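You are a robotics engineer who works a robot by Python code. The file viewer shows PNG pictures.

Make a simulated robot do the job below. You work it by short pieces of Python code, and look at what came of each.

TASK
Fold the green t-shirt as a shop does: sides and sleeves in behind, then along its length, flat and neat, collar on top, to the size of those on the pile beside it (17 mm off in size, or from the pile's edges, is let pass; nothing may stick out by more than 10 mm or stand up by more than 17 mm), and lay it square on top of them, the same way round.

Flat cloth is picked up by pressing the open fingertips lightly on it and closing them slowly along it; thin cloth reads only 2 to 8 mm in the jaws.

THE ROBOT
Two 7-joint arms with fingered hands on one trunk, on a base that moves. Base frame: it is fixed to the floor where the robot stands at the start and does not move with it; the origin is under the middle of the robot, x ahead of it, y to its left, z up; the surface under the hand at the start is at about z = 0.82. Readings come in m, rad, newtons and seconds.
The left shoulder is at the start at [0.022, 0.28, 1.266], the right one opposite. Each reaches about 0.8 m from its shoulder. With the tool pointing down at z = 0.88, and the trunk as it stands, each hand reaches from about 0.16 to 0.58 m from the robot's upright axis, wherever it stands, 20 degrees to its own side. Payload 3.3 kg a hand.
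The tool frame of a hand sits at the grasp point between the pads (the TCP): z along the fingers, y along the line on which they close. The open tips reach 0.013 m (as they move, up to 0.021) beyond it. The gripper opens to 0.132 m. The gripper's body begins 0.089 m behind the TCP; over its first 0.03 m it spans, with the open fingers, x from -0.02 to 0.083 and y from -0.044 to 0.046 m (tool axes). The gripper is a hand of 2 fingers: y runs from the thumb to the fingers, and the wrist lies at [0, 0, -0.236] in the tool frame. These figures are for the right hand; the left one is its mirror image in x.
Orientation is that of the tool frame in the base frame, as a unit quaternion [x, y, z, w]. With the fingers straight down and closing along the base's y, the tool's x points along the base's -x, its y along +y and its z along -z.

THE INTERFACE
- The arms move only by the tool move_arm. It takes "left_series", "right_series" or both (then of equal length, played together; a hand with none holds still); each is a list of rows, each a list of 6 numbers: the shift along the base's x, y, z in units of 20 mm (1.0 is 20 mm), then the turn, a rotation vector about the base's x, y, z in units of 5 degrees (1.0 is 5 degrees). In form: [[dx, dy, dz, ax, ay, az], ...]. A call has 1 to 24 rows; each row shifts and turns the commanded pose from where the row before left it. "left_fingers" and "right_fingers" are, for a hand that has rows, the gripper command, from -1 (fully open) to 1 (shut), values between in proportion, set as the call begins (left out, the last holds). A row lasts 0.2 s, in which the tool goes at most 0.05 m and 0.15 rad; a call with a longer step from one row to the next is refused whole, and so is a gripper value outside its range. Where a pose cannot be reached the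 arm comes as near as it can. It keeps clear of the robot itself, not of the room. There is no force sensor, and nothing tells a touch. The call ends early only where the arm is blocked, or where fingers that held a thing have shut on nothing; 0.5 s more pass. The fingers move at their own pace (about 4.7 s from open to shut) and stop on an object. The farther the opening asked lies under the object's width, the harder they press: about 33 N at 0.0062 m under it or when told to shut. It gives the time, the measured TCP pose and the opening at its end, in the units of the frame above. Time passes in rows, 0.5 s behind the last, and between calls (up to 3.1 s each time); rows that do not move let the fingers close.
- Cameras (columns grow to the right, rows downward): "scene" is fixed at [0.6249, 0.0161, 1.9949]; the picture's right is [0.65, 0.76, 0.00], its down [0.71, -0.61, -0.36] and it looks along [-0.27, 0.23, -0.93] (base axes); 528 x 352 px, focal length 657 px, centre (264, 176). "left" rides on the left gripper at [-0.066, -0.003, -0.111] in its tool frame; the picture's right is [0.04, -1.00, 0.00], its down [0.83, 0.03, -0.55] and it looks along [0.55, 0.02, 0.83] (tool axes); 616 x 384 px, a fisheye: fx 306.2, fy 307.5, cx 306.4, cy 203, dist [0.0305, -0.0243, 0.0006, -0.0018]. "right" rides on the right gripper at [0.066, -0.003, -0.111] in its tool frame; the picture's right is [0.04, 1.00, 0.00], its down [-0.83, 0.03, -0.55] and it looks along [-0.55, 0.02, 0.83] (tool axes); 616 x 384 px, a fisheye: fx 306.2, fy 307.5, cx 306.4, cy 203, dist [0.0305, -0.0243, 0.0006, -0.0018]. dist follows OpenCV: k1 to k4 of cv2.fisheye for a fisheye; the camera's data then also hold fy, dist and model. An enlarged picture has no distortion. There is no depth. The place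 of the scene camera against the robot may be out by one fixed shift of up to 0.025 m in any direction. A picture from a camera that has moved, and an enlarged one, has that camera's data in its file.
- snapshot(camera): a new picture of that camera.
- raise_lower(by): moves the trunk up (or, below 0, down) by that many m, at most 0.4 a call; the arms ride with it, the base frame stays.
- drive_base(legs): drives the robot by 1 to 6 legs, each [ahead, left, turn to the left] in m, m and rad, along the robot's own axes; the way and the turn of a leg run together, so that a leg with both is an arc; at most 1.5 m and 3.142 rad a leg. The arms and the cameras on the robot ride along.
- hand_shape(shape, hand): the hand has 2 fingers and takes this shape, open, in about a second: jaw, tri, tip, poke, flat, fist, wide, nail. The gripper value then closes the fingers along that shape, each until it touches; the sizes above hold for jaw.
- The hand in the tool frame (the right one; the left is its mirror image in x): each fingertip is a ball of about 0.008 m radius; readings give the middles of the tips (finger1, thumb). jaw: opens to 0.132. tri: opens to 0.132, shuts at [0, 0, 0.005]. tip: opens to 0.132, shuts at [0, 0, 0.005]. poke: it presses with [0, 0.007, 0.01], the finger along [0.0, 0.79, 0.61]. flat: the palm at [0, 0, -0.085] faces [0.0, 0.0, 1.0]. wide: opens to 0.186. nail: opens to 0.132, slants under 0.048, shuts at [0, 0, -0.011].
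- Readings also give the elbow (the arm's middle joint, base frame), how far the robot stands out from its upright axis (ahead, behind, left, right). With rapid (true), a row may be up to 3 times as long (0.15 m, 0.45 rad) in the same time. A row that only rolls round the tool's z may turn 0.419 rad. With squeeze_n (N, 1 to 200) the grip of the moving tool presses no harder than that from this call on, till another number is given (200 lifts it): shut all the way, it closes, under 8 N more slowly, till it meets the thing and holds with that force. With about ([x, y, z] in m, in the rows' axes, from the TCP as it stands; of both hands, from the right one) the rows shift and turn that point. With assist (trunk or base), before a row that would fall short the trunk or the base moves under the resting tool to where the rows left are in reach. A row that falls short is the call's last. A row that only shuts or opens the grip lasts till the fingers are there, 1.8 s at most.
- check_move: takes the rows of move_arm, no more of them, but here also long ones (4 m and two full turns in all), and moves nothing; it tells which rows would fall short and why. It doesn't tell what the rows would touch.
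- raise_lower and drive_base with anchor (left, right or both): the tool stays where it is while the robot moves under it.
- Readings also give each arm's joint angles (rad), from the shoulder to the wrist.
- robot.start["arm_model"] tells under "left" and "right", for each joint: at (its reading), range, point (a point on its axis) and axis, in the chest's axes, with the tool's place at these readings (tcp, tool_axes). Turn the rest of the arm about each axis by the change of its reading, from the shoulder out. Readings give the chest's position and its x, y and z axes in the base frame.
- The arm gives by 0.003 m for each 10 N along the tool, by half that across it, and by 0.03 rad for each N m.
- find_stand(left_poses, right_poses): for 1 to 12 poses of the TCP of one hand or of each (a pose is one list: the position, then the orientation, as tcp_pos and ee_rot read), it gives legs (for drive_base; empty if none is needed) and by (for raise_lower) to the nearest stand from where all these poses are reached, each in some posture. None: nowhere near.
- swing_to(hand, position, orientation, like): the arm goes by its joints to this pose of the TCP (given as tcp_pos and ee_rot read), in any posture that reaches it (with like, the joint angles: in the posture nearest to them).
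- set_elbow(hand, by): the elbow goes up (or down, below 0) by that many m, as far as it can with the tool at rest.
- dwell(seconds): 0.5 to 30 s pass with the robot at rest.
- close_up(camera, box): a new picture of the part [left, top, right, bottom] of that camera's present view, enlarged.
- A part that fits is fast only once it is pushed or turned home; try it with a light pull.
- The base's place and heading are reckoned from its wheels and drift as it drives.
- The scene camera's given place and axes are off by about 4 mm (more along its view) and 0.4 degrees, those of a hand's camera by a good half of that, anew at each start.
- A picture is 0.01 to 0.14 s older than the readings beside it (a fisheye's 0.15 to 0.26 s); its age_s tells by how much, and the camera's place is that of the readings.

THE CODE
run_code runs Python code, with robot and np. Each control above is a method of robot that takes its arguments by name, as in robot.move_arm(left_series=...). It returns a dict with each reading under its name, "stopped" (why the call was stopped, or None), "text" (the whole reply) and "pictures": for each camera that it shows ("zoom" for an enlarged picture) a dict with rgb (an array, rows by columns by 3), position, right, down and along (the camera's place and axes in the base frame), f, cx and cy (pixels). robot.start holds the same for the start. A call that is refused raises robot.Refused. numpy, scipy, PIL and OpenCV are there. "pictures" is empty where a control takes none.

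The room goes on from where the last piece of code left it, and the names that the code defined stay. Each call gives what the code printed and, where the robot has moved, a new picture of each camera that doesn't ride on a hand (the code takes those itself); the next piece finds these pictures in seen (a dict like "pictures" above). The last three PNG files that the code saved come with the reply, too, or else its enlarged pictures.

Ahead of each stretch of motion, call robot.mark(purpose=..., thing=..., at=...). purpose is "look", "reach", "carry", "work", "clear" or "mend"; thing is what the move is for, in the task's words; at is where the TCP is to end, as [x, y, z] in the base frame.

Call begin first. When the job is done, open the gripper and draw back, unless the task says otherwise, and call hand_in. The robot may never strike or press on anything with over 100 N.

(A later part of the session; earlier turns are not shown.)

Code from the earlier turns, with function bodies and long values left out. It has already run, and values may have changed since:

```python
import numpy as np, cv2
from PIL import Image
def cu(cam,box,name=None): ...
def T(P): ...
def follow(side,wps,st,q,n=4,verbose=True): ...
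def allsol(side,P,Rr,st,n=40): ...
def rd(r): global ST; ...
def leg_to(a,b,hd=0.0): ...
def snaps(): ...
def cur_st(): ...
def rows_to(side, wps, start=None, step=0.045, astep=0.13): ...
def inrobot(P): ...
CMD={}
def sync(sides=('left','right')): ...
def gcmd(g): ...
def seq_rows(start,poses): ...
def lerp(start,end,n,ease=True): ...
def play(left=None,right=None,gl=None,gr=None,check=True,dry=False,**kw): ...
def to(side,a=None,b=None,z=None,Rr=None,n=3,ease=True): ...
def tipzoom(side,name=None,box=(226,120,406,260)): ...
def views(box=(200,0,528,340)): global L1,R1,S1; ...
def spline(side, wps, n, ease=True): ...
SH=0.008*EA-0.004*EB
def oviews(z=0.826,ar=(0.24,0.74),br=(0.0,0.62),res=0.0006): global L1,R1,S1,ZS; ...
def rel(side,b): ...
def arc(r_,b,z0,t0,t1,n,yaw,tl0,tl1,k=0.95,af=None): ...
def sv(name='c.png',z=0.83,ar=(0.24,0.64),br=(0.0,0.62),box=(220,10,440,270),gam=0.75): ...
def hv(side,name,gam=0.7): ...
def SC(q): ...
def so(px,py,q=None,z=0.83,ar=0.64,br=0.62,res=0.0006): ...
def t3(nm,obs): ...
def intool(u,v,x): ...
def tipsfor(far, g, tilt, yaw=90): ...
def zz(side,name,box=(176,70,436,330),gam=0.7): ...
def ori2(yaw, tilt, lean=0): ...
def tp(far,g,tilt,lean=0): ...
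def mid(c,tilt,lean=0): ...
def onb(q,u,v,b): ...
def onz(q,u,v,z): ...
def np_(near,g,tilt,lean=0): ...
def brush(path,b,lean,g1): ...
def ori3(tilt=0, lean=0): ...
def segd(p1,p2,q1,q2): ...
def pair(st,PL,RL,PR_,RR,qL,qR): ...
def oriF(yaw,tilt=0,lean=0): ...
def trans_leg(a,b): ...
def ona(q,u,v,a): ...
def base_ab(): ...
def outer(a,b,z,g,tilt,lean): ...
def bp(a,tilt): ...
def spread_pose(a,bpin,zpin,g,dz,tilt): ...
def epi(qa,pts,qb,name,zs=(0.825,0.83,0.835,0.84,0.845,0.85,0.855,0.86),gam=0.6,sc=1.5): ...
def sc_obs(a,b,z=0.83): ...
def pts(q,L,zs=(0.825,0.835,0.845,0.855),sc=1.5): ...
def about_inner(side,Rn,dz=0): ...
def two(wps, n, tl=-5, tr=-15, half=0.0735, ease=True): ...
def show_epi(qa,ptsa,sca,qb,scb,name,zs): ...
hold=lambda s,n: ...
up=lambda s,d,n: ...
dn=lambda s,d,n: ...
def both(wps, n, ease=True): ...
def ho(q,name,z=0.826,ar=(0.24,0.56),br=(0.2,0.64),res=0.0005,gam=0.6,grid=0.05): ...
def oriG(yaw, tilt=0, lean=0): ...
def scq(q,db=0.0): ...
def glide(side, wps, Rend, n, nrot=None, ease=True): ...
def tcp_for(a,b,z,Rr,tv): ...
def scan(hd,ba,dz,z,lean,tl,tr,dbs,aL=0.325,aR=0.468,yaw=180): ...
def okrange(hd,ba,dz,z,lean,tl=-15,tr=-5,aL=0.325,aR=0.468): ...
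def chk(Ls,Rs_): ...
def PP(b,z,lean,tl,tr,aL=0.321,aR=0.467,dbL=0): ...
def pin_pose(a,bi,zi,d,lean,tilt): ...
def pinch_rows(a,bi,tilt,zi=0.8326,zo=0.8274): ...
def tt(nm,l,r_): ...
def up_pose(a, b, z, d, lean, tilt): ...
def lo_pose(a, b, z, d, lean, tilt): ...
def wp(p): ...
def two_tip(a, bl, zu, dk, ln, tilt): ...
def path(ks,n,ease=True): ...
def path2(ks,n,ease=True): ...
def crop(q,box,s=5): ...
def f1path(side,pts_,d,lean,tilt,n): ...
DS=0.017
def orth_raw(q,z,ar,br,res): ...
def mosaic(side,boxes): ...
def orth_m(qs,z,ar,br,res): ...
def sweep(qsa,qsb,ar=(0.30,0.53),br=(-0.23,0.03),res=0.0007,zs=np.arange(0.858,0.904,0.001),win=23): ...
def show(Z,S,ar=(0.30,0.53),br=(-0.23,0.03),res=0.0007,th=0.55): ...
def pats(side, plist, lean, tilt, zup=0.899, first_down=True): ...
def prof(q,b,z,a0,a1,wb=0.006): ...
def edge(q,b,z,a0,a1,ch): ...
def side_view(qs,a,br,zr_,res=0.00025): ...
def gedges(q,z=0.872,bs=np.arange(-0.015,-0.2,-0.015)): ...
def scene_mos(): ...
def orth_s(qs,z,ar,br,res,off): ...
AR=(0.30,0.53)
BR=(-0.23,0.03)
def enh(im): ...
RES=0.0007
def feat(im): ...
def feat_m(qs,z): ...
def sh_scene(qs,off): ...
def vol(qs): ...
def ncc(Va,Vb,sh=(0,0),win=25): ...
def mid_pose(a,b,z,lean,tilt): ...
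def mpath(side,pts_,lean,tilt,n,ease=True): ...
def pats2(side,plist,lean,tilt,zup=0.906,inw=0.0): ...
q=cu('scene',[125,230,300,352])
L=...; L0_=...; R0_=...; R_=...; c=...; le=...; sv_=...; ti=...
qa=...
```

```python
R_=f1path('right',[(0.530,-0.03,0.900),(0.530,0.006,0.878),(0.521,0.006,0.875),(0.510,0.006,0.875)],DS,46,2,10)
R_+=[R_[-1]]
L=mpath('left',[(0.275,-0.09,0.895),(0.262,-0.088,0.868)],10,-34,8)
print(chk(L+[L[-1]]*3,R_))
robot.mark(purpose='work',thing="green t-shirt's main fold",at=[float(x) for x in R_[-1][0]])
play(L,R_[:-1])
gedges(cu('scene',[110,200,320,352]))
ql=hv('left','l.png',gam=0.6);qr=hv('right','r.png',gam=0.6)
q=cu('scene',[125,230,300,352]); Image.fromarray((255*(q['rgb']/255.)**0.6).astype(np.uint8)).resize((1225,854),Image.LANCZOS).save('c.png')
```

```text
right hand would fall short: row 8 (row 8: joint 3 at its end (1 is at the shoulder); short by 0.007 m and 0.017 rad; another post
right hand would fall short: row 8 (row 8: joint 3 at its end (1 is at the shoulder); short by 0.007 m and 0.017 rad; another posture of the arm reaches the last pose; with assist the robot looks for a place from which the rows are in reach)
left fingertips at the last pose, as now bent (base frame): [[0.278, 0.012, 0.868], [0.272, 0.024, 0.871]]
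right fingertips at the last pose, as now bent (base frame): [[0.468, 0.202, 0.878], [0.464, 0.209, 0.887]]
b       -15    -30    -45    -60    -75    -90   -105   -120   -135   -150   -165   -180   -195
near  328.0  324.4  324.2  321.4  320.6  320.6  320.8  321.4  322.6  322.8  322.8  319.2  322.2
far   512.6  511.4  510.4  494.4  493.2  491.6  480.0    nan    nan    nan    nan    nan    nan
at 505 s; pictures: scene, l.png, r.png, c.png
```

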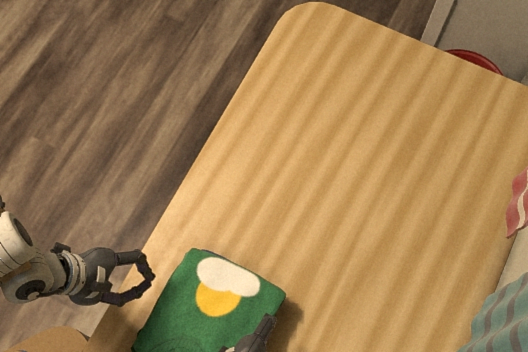

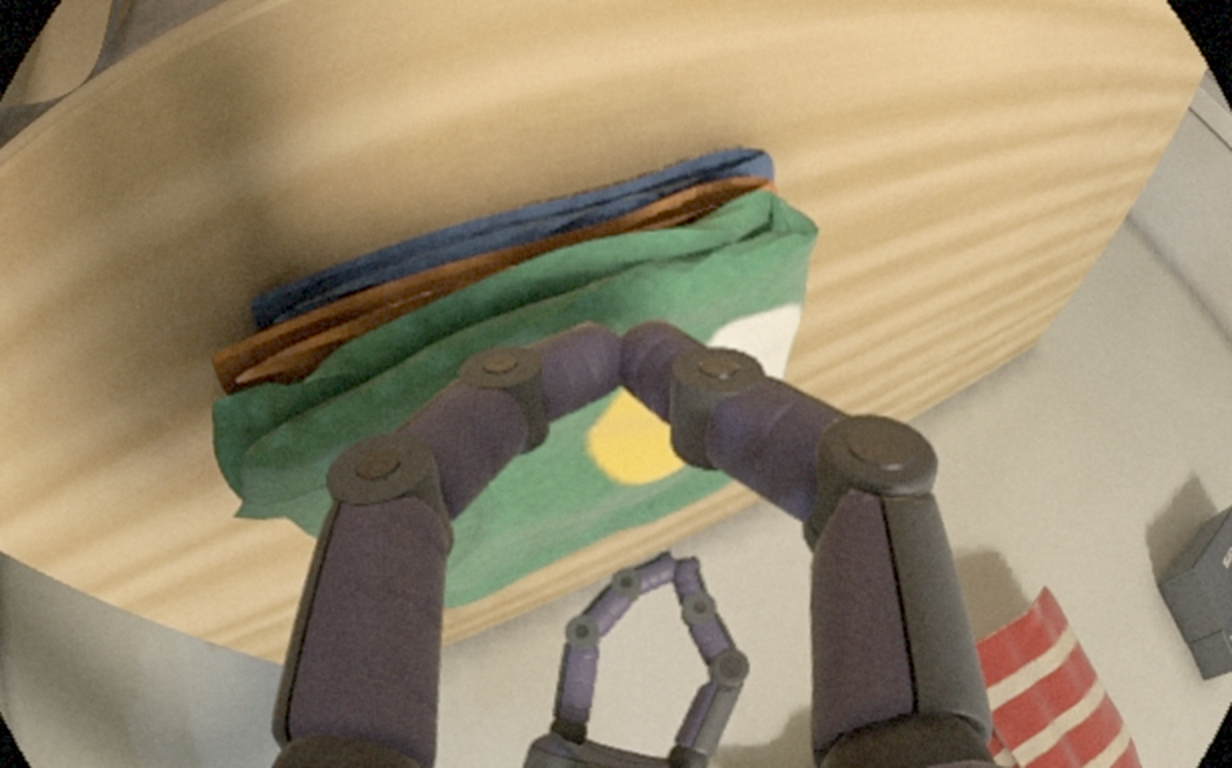

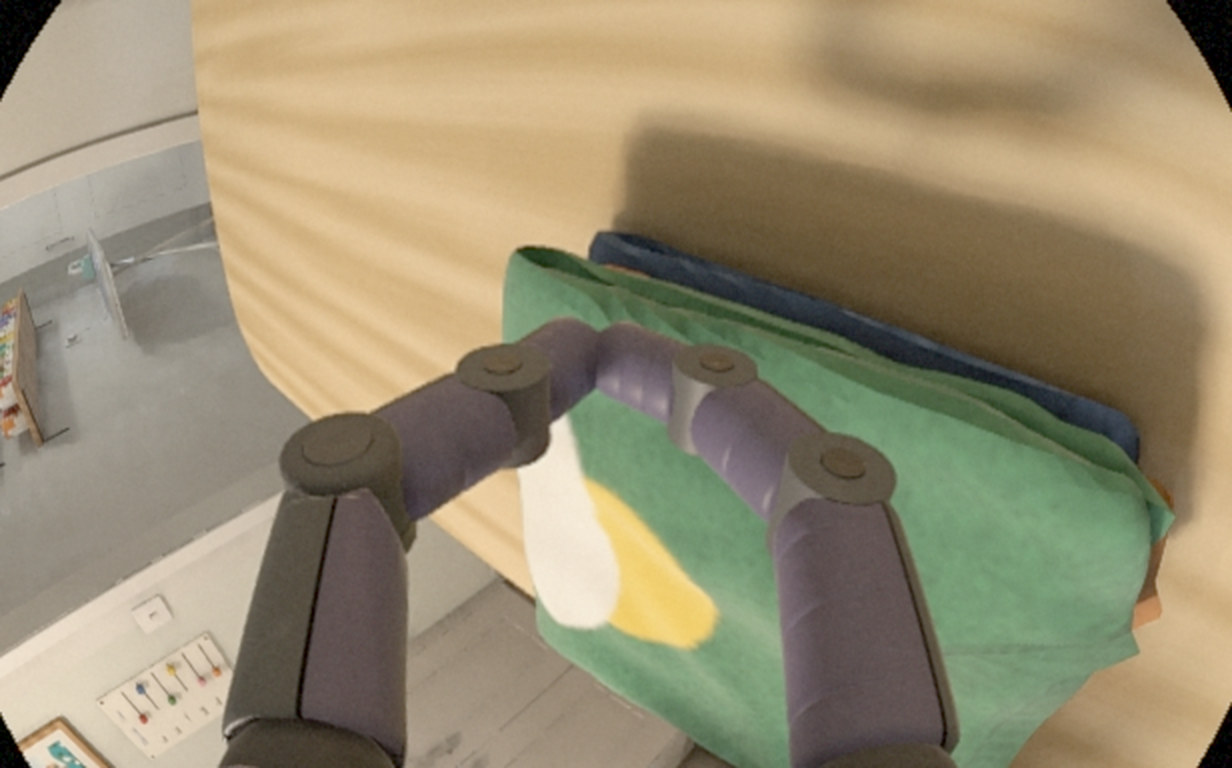

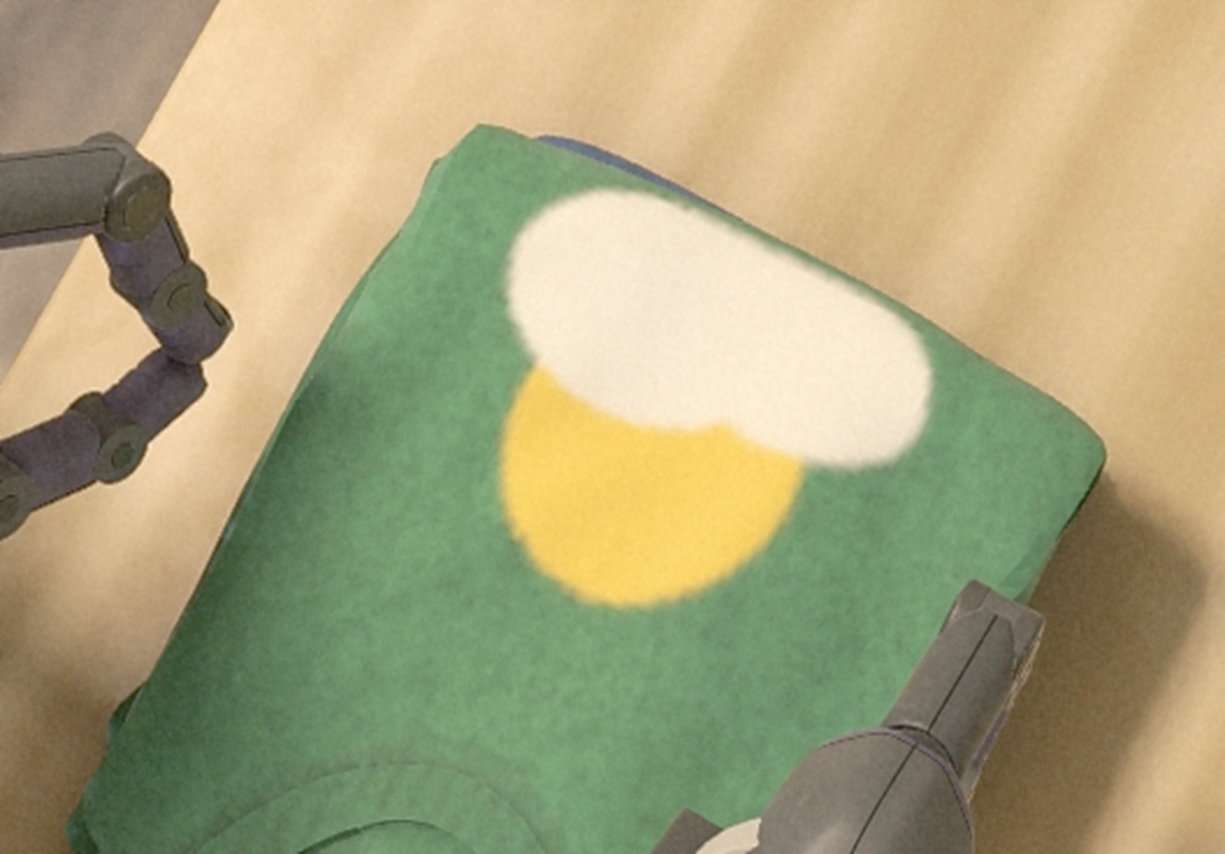

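```python
for le in (48,51,54):
    R_=f1path('right',[(0.530,-0.03,0.902),(0.531,0.005,0.877)],DS,le,1,6)
    R_+=lerp(R_[-1],up_pose(0.510,0.005,0.876,DS,le,1),5)
    L=mpath('left',[(0.275,-0.09,0.895),(0.262,-0.088,0.868)],10,-34,8); L+=[L[-1]]*3
    c=chk(L,R_); print(le,c)
    if c=='OK': break
if c=='OK':
    LE=le
    play(L,R_)
    gedges(cu('scene',[110,200,320,352]))
    ql=hv('left','l.png',gam=0.6);qr=hv('right','r.png',gam=0.6)
    q=cu('scene',[125,230,300,352]); Image.fromarray((255*(q['rgb']/255.)**0.6).astype(np.uint8)).resize((1225,854),Image.LANCZOS).save('c.png')
```

```text
48 OK
left abz [ 0.2587 -0.0895  0.8726] gap 0.0 z-> [ 0.56  0.15 -0.82] y-> [ 0.   -0.98 -0.18] q [ 1.47  0.46 -1.78  1.77 -0.75 -0.44  0.06] elbow [-0.1  -0.07  1.18]
right abz [0.5094 0.0067 0.8855] gap 0.0 z-> [-0.01  0.74 -0.67] y-> [ 0.   -0.67 -0.74] q [ 1.45  0.07 -2.07  0.63 -0.29  0.14 -1.28] elbow [ 0.47 -0.41  1.16]
base [ 0.068  -0.5303] head 57.57 chest [ 0.073 -0.519  1.216] t 508.8
  left meas-cmd [-0.0005 -0.0007  0.0005] tips [[0.2618, -0.0947, 0.8673], [0.2618, -0.0809, 0.8705]] tool [[0.0001, 0.0061, 0.0053], [0.0006, -0.008, 0.0047]]
  right meas-cmd [-0.0006 -0.0003 -0.0002] tips [[0.51, 0.008, 0.8791], [0.5091, 0.0149, 0.8866]] tool [[0.0006, 0.0039, 0.0053], [-0.0003, -0.0063, 0.0054]]
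b       -15    -30    -45    -60    -75    -90   -105   -120   -135   -150   -165   -180   -195
near  328.0  324.4  324.0  321.4  320.4  320.4  320.4  320.8  321.8  322.4  322.2  319.6  322.0
far   492.8  492.0  481.2  477.4  459.0  457.4  467.6    nan    nan    nan    nan    nan    nan
at 509 s; pictures: scene, l.png, r.png, c.png
```

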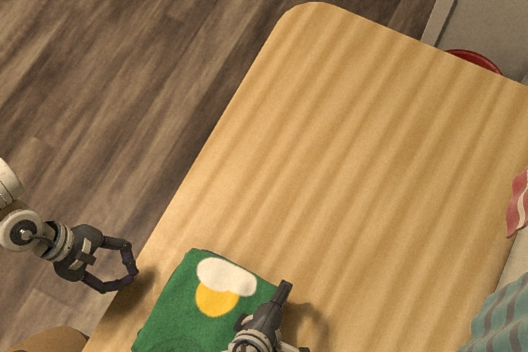

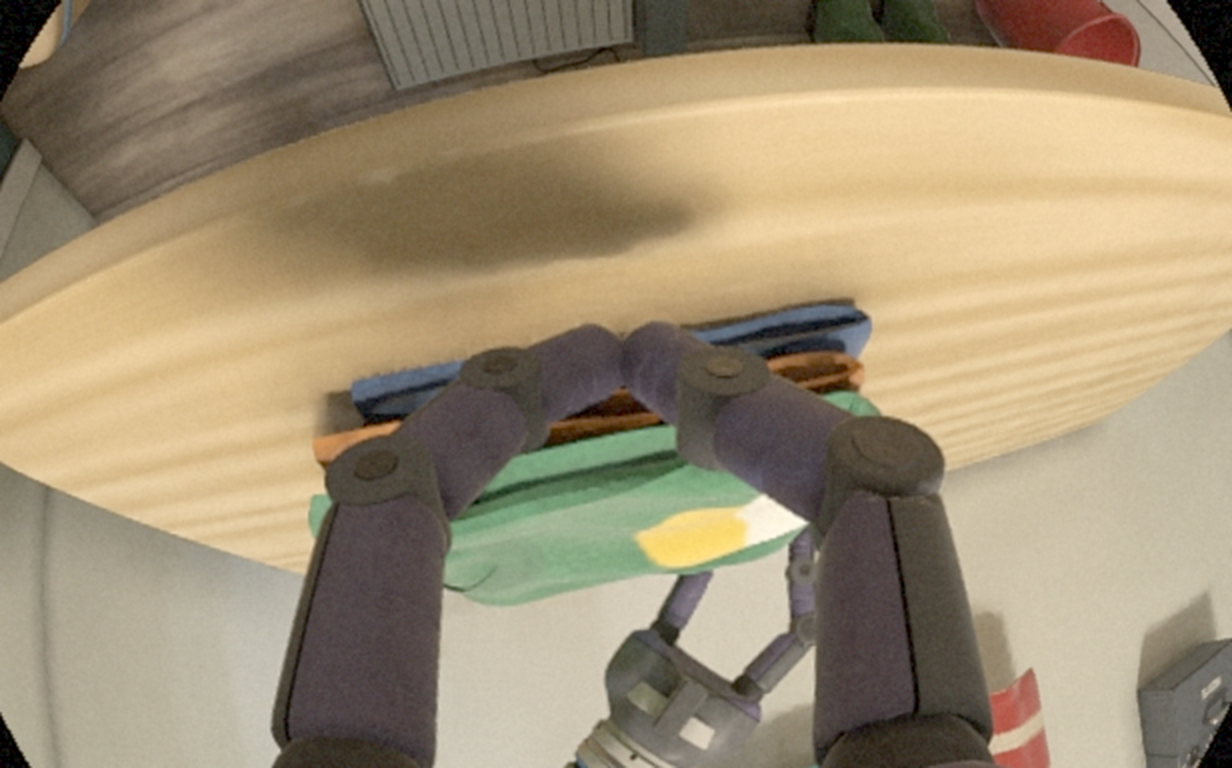

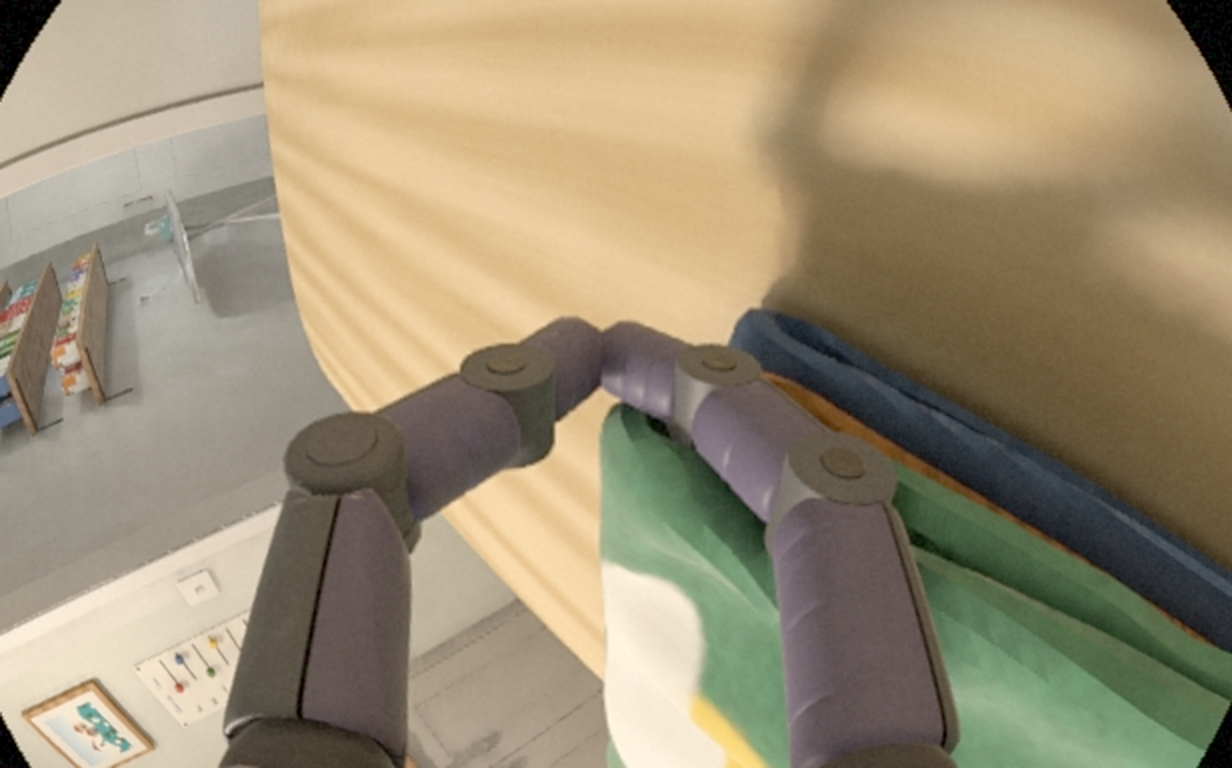

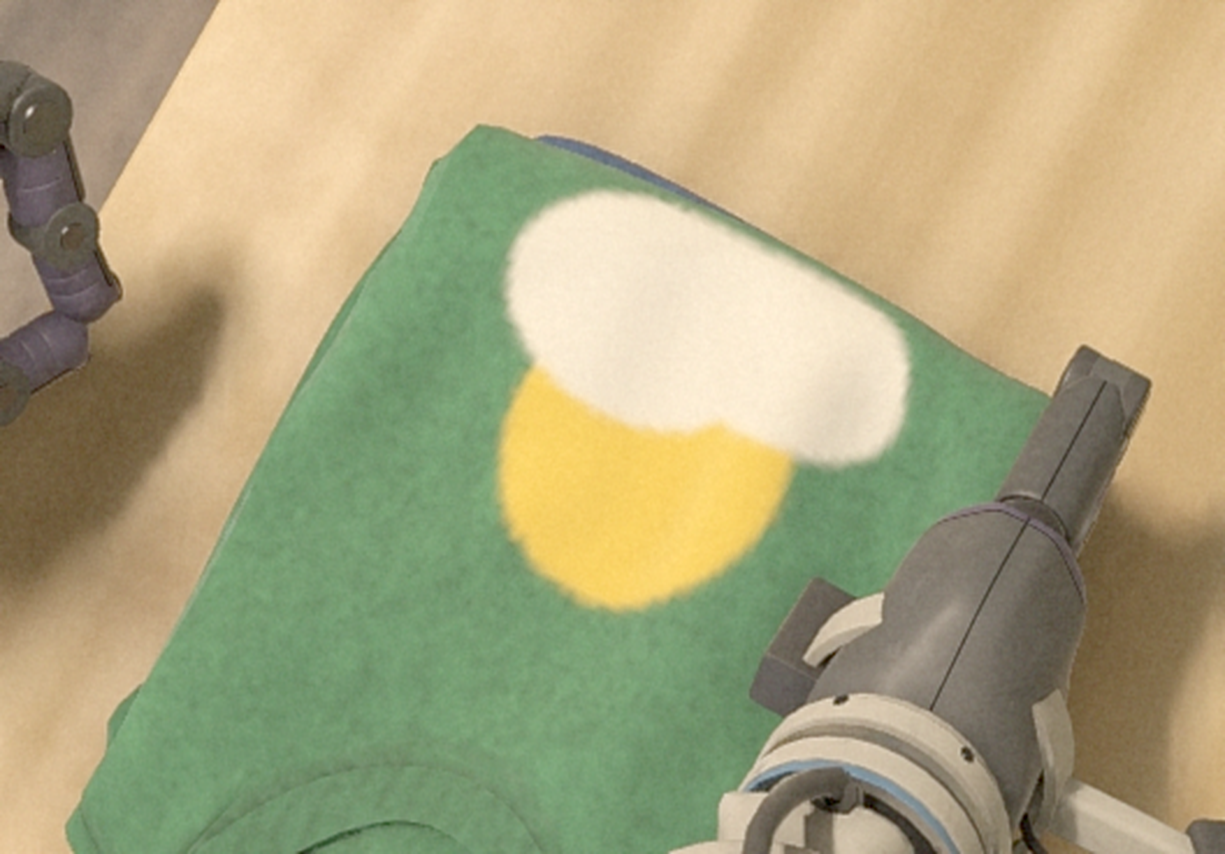

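```python
R_=lerp(CMD['right'],up_pose(0.530,0.003,0.879,DS,LE,1),3,ease=False)
sv_=dict(CMD); CMD['right']=R_[-1]
R_+=glide('right',[(0.538,-0.02,0.93),(0.52,-0.10,1.0),(0.49,-0.17,1.03)],oriF(180,-5,25),13)
CMD.update(sv_)
L=hold('left',3)+glide('left',[(0.235,-0.095,0.885)],oriF(180,-42,5),13)
print(chk(L,R_))
robot.mark(purpose='clear',thing='green t-shirt',at=[float(x) for x in R_[-1][0]])
play(L[:3],R_[:3])
play(L[3:],R_[3:],gl=0.132,gr=0.132)
gedges(cu('scene',[110,200,320,352]))
ql=hv('left','l.png',gam=0.6);qr=hv('right','r.png',gam=0.6)
q=cu('scene',[125,230,300,352]); Image.fromarray((255*(q['rgb']/255.)**0.6).astype(np.uint8)).resize((1225,854),Image.LANCZOS).save('c.png')
```

```text
OK
left abz [ 0.2587 -0.0895  0.8725] gap 0.0 z-> [ 0.56  0.15 -0.82] y-> [ 0.   -0.98 -0.18] q [ 1.47  0.46 -1.78  1.77 -0.75 -0.44  0.06] elbow [-0.1  -0.07  1.18]
right abz [0.5294 0.005  0.8883] gap 0.0 z-> [-0.01  0.74 -0.67] y-> [ 0.   -0.67 -0.74] q [ 1.44  0.06 -2.08  0.53 -0.28  0.23 -1.29] elbow [ 0.46 -0.41  1.16]
base [ 0.068  -0.5303] head 57.57 chest [ 0.073 -0.519  1.216] t 509.9
  left meas-cmd [-0.0005 -0.0007  0.0004] tips [[0.2618, -0.0947, 0.8672], [0.2618, -0.0809, 0.8704]] tool [[0.0001, 0.0061, 0.0053], [0.0006, -0.008, 0.0047]]
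  right meas-cmd [-0.0007  0.     -0.0004] tips [[0.5299, 0.0063, 0.8819], [0.529, 0.0132, 0.8894]] tool [[0.0006, 0.0039, 0.0053], [-0.0003, -0.0063, 0.0054]]
left abz [ 0.235  -0.0956  0.8858] gap 0.131 z-> [ 0.67  0.07 -0.74] y-> [ 0.   -1.   -0.09] q [ 1.41  0.67 -1.76  1.9  -0.56 -0.39 -0.06] elbow [-0.16 -0.07  1.17]
right abz [ 0.4881 -0.1698  1.0296] gap 0.1315 z-> [ 0.09  0.42 -0.9 ] y-> [-0.   -0.91 -0.42] q [ 2.07  0.39 -1.98  1.61 -1.04  0.09 -0.86] elbow [ 0.53 -0.49  1.34]
base [ 0.068  -0.5303] head 57.57 chest [ 0.073 -0.52   1.216] t 513.6
  left meas-cmd [-0.     -0.0006  0.0008] tips [[0.2379, -0.1696, 0.8755], [0.2373, -0.0217, 0.8889]] tool [[-0.0004, 0.0746, 0.0045], [-0.0005, -0.0739, 0.0044]]
  right meas-cmd [-0.0019  0.0002 -0.0004] tips [[0.4892, -0.2352, 0.9944], [0.4883, -0.1, 1.0558]] tool [[0.0008, 0.0741, 0.0047], [-0.0004, -0.0744, 0.0054]]
b       -15    -30    -45    -60    -75    -90   -105   -120   -135   -150   -165   -180   -195
near  328.0  324.4  324.0  321.4  320.4  320.4  320.4  320.8  321.8  322.4  322.4  319.6  322.2
far   507.2  507.6  508.6  509.2  509.4  510.0  510.6    nan    nan    nan    nan    nan    nan
at 514 s; pictures: scene, l.png, r.png, c.png
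```

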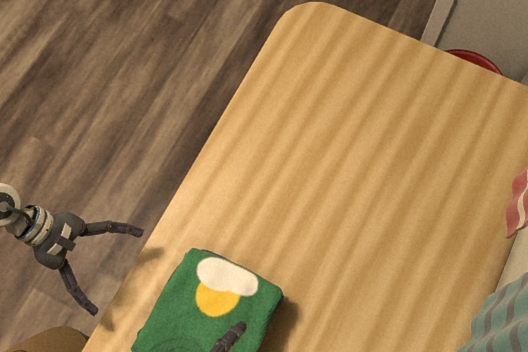

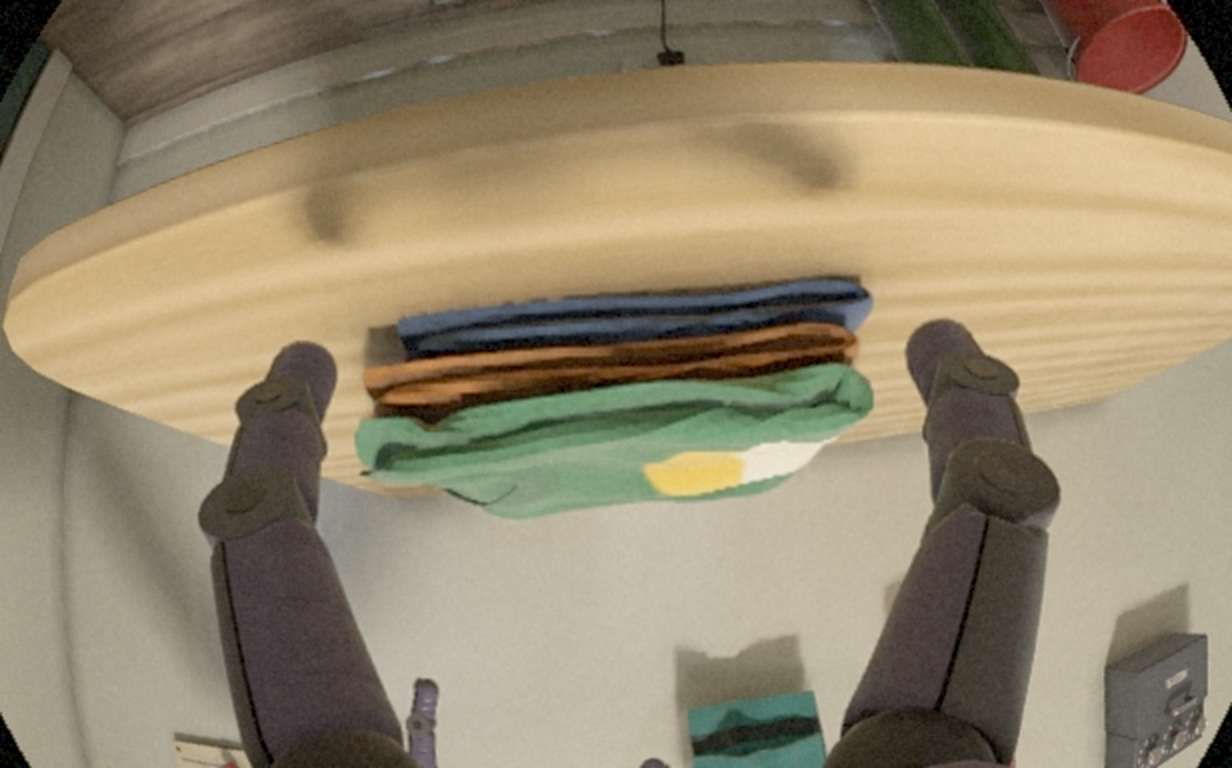

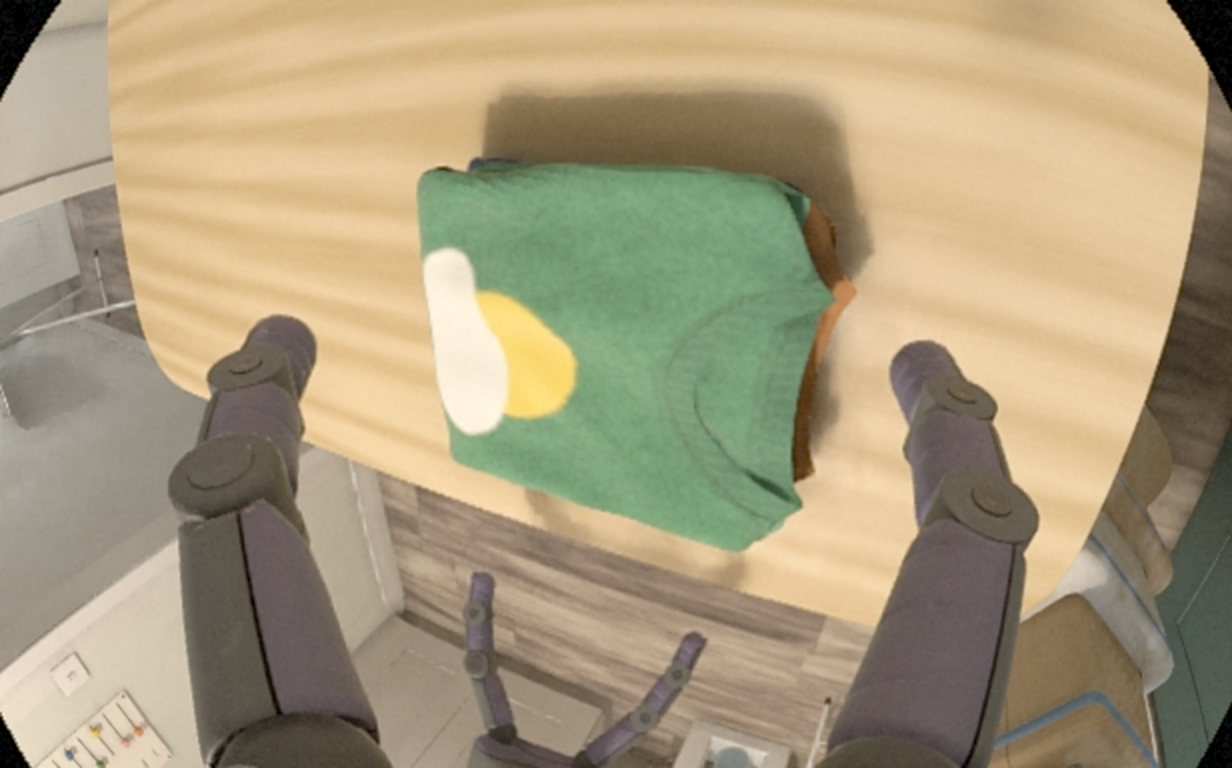

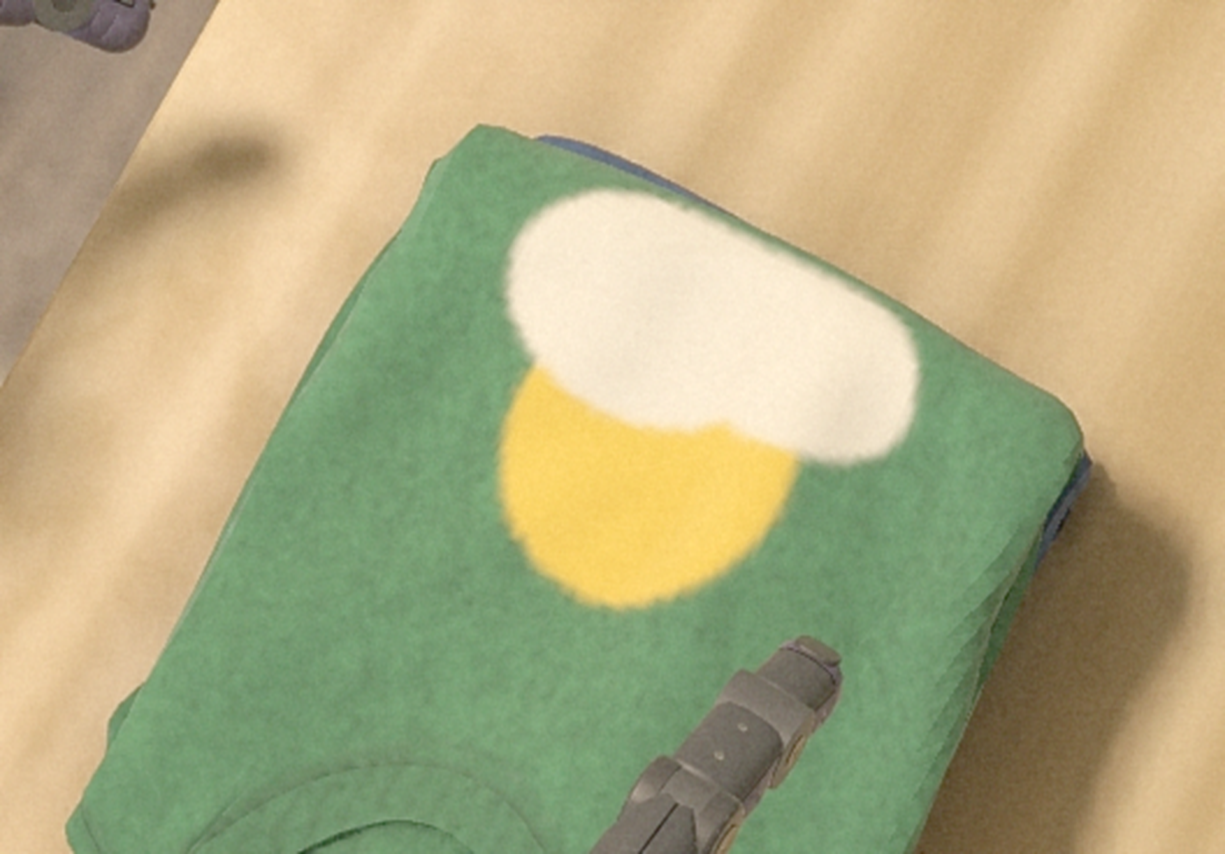

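```python
qa=mosaic('left',[(170,130,320,280),(300,120,450,270)])
print(T(ql['position']),T(qr['position']))
Image.fromarray(np.vstack([side_view(qa,0.326,(-0.23,0.03),(0.815,0.905)),side_view(qa,0.49,(-0.23,0.03),(0.87,0.92))])).save('l.png')
zr=cu('right',[200,60,440,300])
ho(zr,'r.png',z=0.878,ar=(0.29,0.54),br=(-0.24,0.04),res=0.0003,gam=0.6,grid=0.02)
zr=zz('right','r2.png',box=(290,75,500,285),gam=0.6)
```

```text
[ 0.11097138 -0.09652814  0.9248    ] [ 0.54254464 -0.21592067  1.1361    ]
at 514 s; pictures: l.png, r.png, r2.png
```

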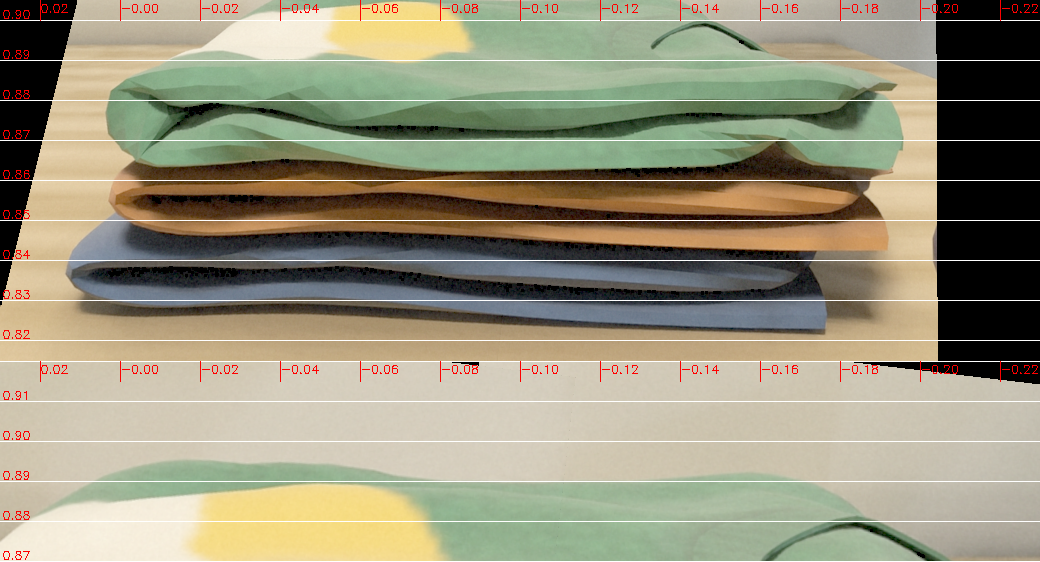

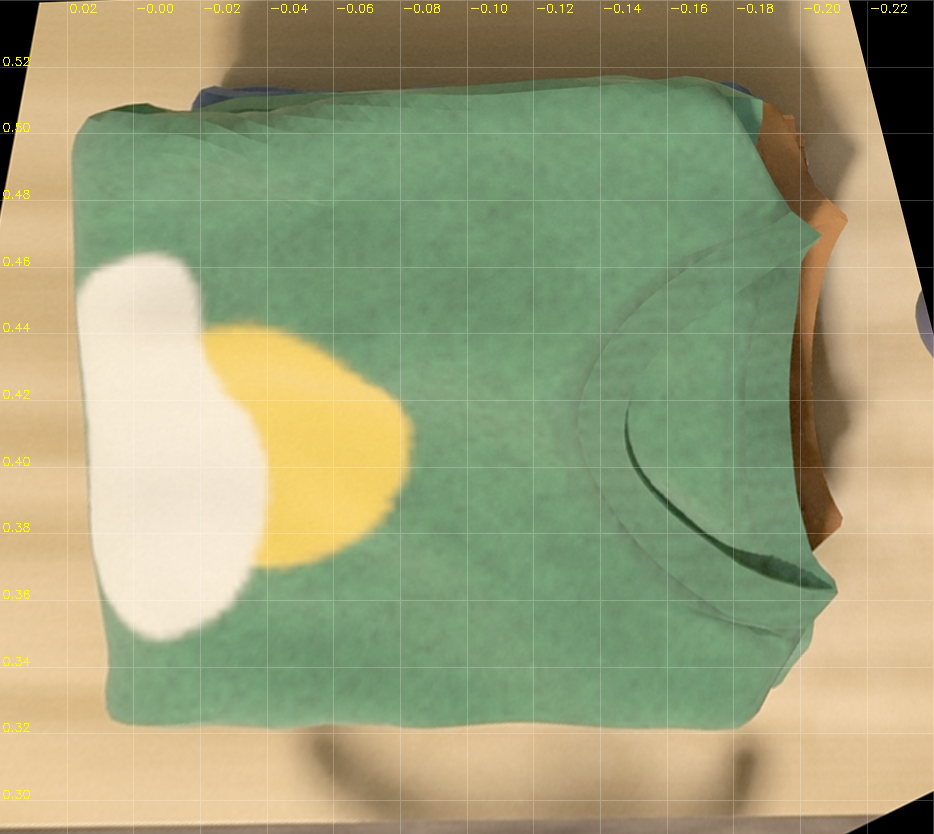

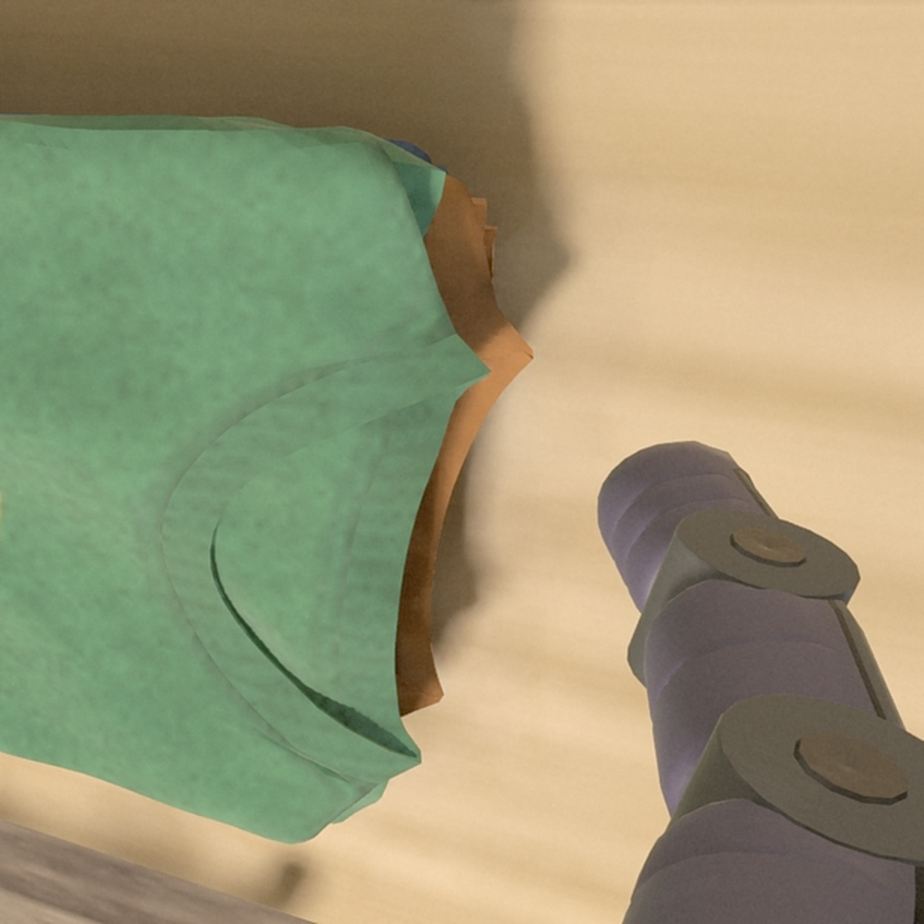

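```python
q=cu('scene',[122,322,167,352]); Image.fromarray((255*(q['rgb']/255.)**0.6).astype(np.uint8)).resize((900,600),Image.LANCZOS).save('c.png'); qsz=q; print(q['rgb'].shape)
zl=zz('left','l.png',box=(165,180,245,260),gam=0.55)
zr=zz('right','r.png',box=(345,215,425,295),gam=0.55)
```

```text
(352, 528, 3)
at 514 s; pictures: c.png, l.png, r.png
```

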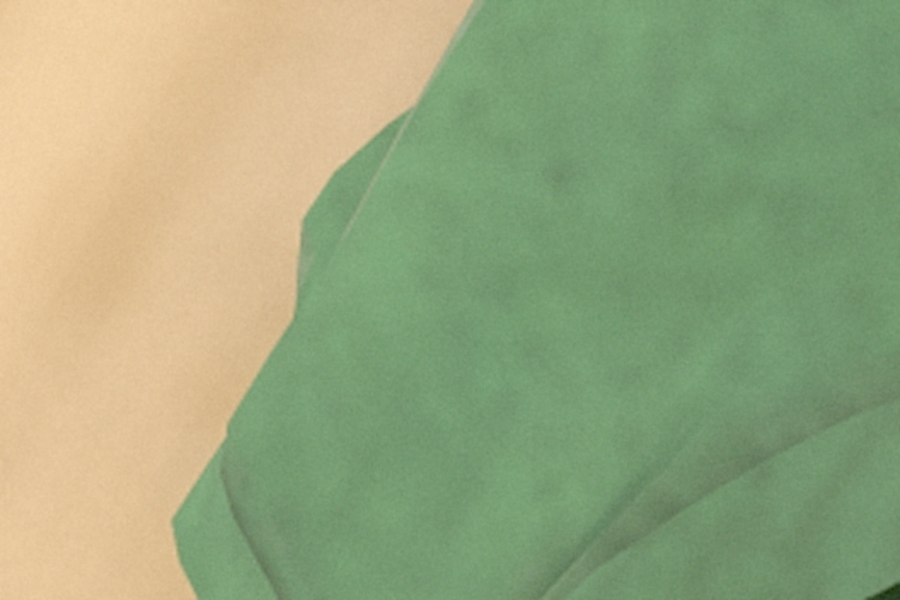

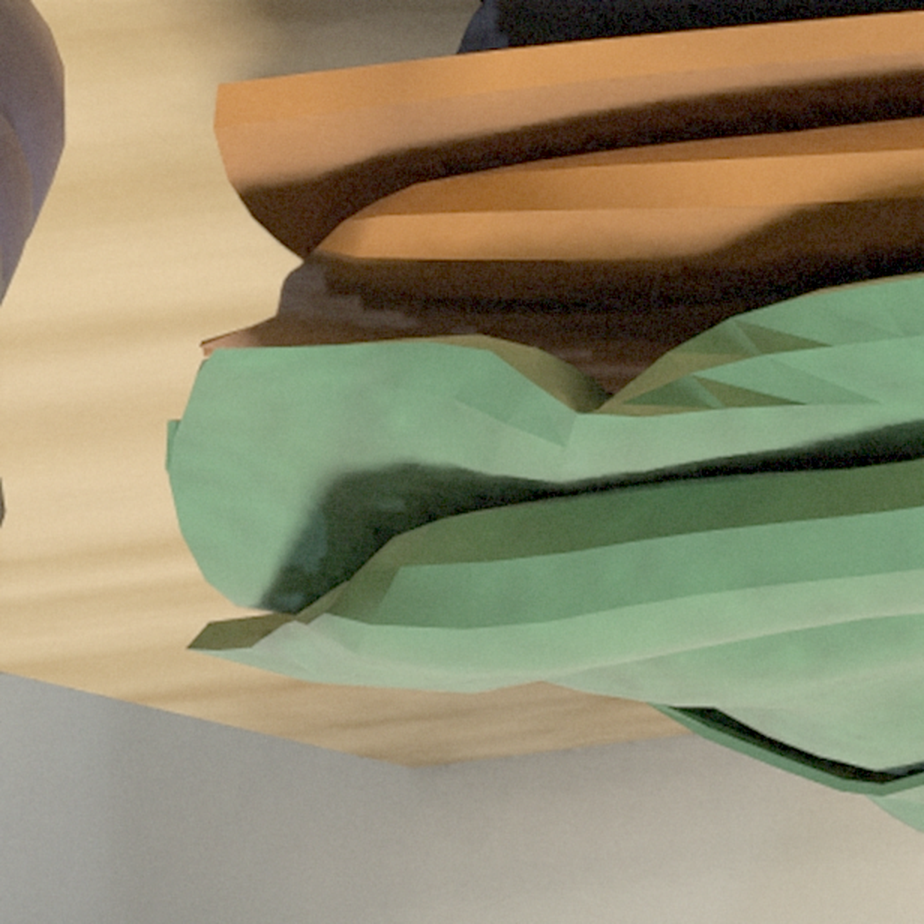

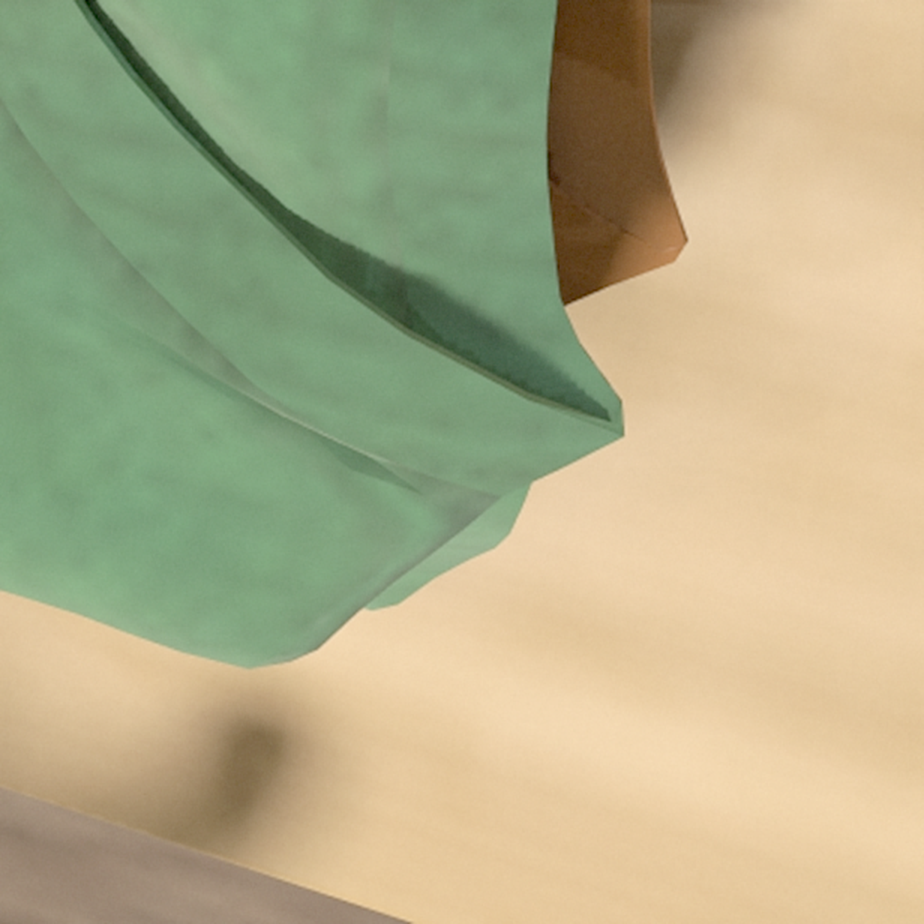

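```python
k=528/900
qz=dict(qsz,position=np.array(qsz['position'])-np.array(SH))
P=lambda u,v,z:onz(qz,u*k,v*k,z)
hem=P(172,521,0.862); hem2=P(195,598,0.870); bump=P(302,220,0.864)
sh=[P(228,430,0.879),P(220,470,0.880),P(240,520,0.882),P(280,598,0.883)]; side=P(350,225,0.88)
print(hem,hem2,bump,side); print(sh)
def dist(p,poly):
    best=9
    for A,B in zip(poly[:-1],poly[1:]):
        A=A[:2];B=B[:2]; t=np.clip((p[:2]-A)@(B-A)/((B-A)@(B-A)),0,1); best=min(best,np.linalg.norm(p[:2]-A-t*(B-A)))
    return best
print('hem',dist(hem,sh),'hem2',dist(hem2,sh),'bump',bump[0]-side[0])
tt('near tip',(188,648),(624,432)); tt('hem corner',(210,352),(372,608)); tt('hem flap',(168,425),(500,545)); tt('shoulder',(385,545),(318,648))
```

```text
[ 0.319  -0.2068  0.862 ] [ 0.3258 -0.2113  0.87  ] [ 0.3164 -0.1806  0.864 ] [ 0.3238 -0.1796  0.88  ]
[array([ 0.3232, -0.1985,  0.879 ]), array([ 0.3245, -0.2016,  0.88  ]), array([ 0.3285, -0.2043,  0.882 ]), array([ 0.3349, -0.2082,  0.883 ])]
hem 0.007569015788066514 hem2 0.0073825850395213615 bump -0.007399999999999962
near tip [ 0.3623 -0.2109  0.8771] [0.0002 0.0002]
hem corner [ 0.3224 -0.1908  0.8638] [0.0001 0.0001]
hem flap [ 0.3365 -0.2012  0.865 ] [0.0007 0.0007]
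shoulder [ 0.3286 -0.1846  0.8781] [0.0032 0.0032]
at 514 s; pictures: none, as the robot has not moved
```

```python
QS=scene_mos(); QR=mosaic('right',[(200,70,340,210),(290,70,430,210),(210,150,350,290),(290,150,430,290)])
VS=vol(sh_scene(QS,(0.003,0.0155))); VR=vol(QR)
best=[]
for sj in range(-5,6):
    Z,S=ncc(VS,VR,(0,sj)); best.append((round(float(S[S>-0.5].mean()),3),sj))
print(best); sj=max(best)[1]
Z,S=ncc(VS,VR,(0,sj),win=21); show(Z,S,AR,BR,RES,th=0.5)
m=S>0.6; print(np.percentile(Z[m],[5,25,50,75,95,99]))
```

```text
[(0.36, -5), (0.442, -4), (0.545, -3), (0.633, -2), (0.682, -1), (0.678, 0), (0.626, 1), (0.546, 2), (0.464, 3), (0.408, 4), (0.379, 5)]
a\b      0   -15   -30   -45   -60   -75   -90  -105  -120  -135  -150  -164  -180  -195  -210
0.500     .   898   899   899   898   894   893   894     .     .     .     .     .     .     .
0.485     .   887   891   892   891   891   890   891     .     .     .     .     .     .     .
0.470     .   893   889   891   894     .     .     .     .     .     .     .     .     .     .
0.455     .     .     .   895   896   895   896   896     .     .     .     .     .     .     .
0.440     .     .     .     .     .   896   896   895   893   891     .     .     .     .     .
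0.425     .     .     .     .     .     .   889   888   889   887     .     .     .     .     .
0.410     .     .     .     .     .     .   884   884   883   883   881     .     .     .     .
0.395     .     .     .     .     .     .   883   882   880   879   879     .     .     .     .
0.380     .     .     .     .     .   884   884   882   880   878   878   878     .     .     .
0.365     .     .     .   887   884   883   882   882   882   881   880   881     .     .     .
0.350     .   890   889   888   886   883   882   882   884   886   885   884   884     .     .
0.335     .     .     .   885   888   886   884   883   885   886   886   886   886     .     .
0.320     .     .     .     .     .     .     .     .     .     .     .     .     .     .     .
[0.878 0.882 0.885 0.891 0.896 0.9  ]
at 514 s; pictures: 1312_zoom.png, 1313_zoom.png, 1314_zoom.png
```

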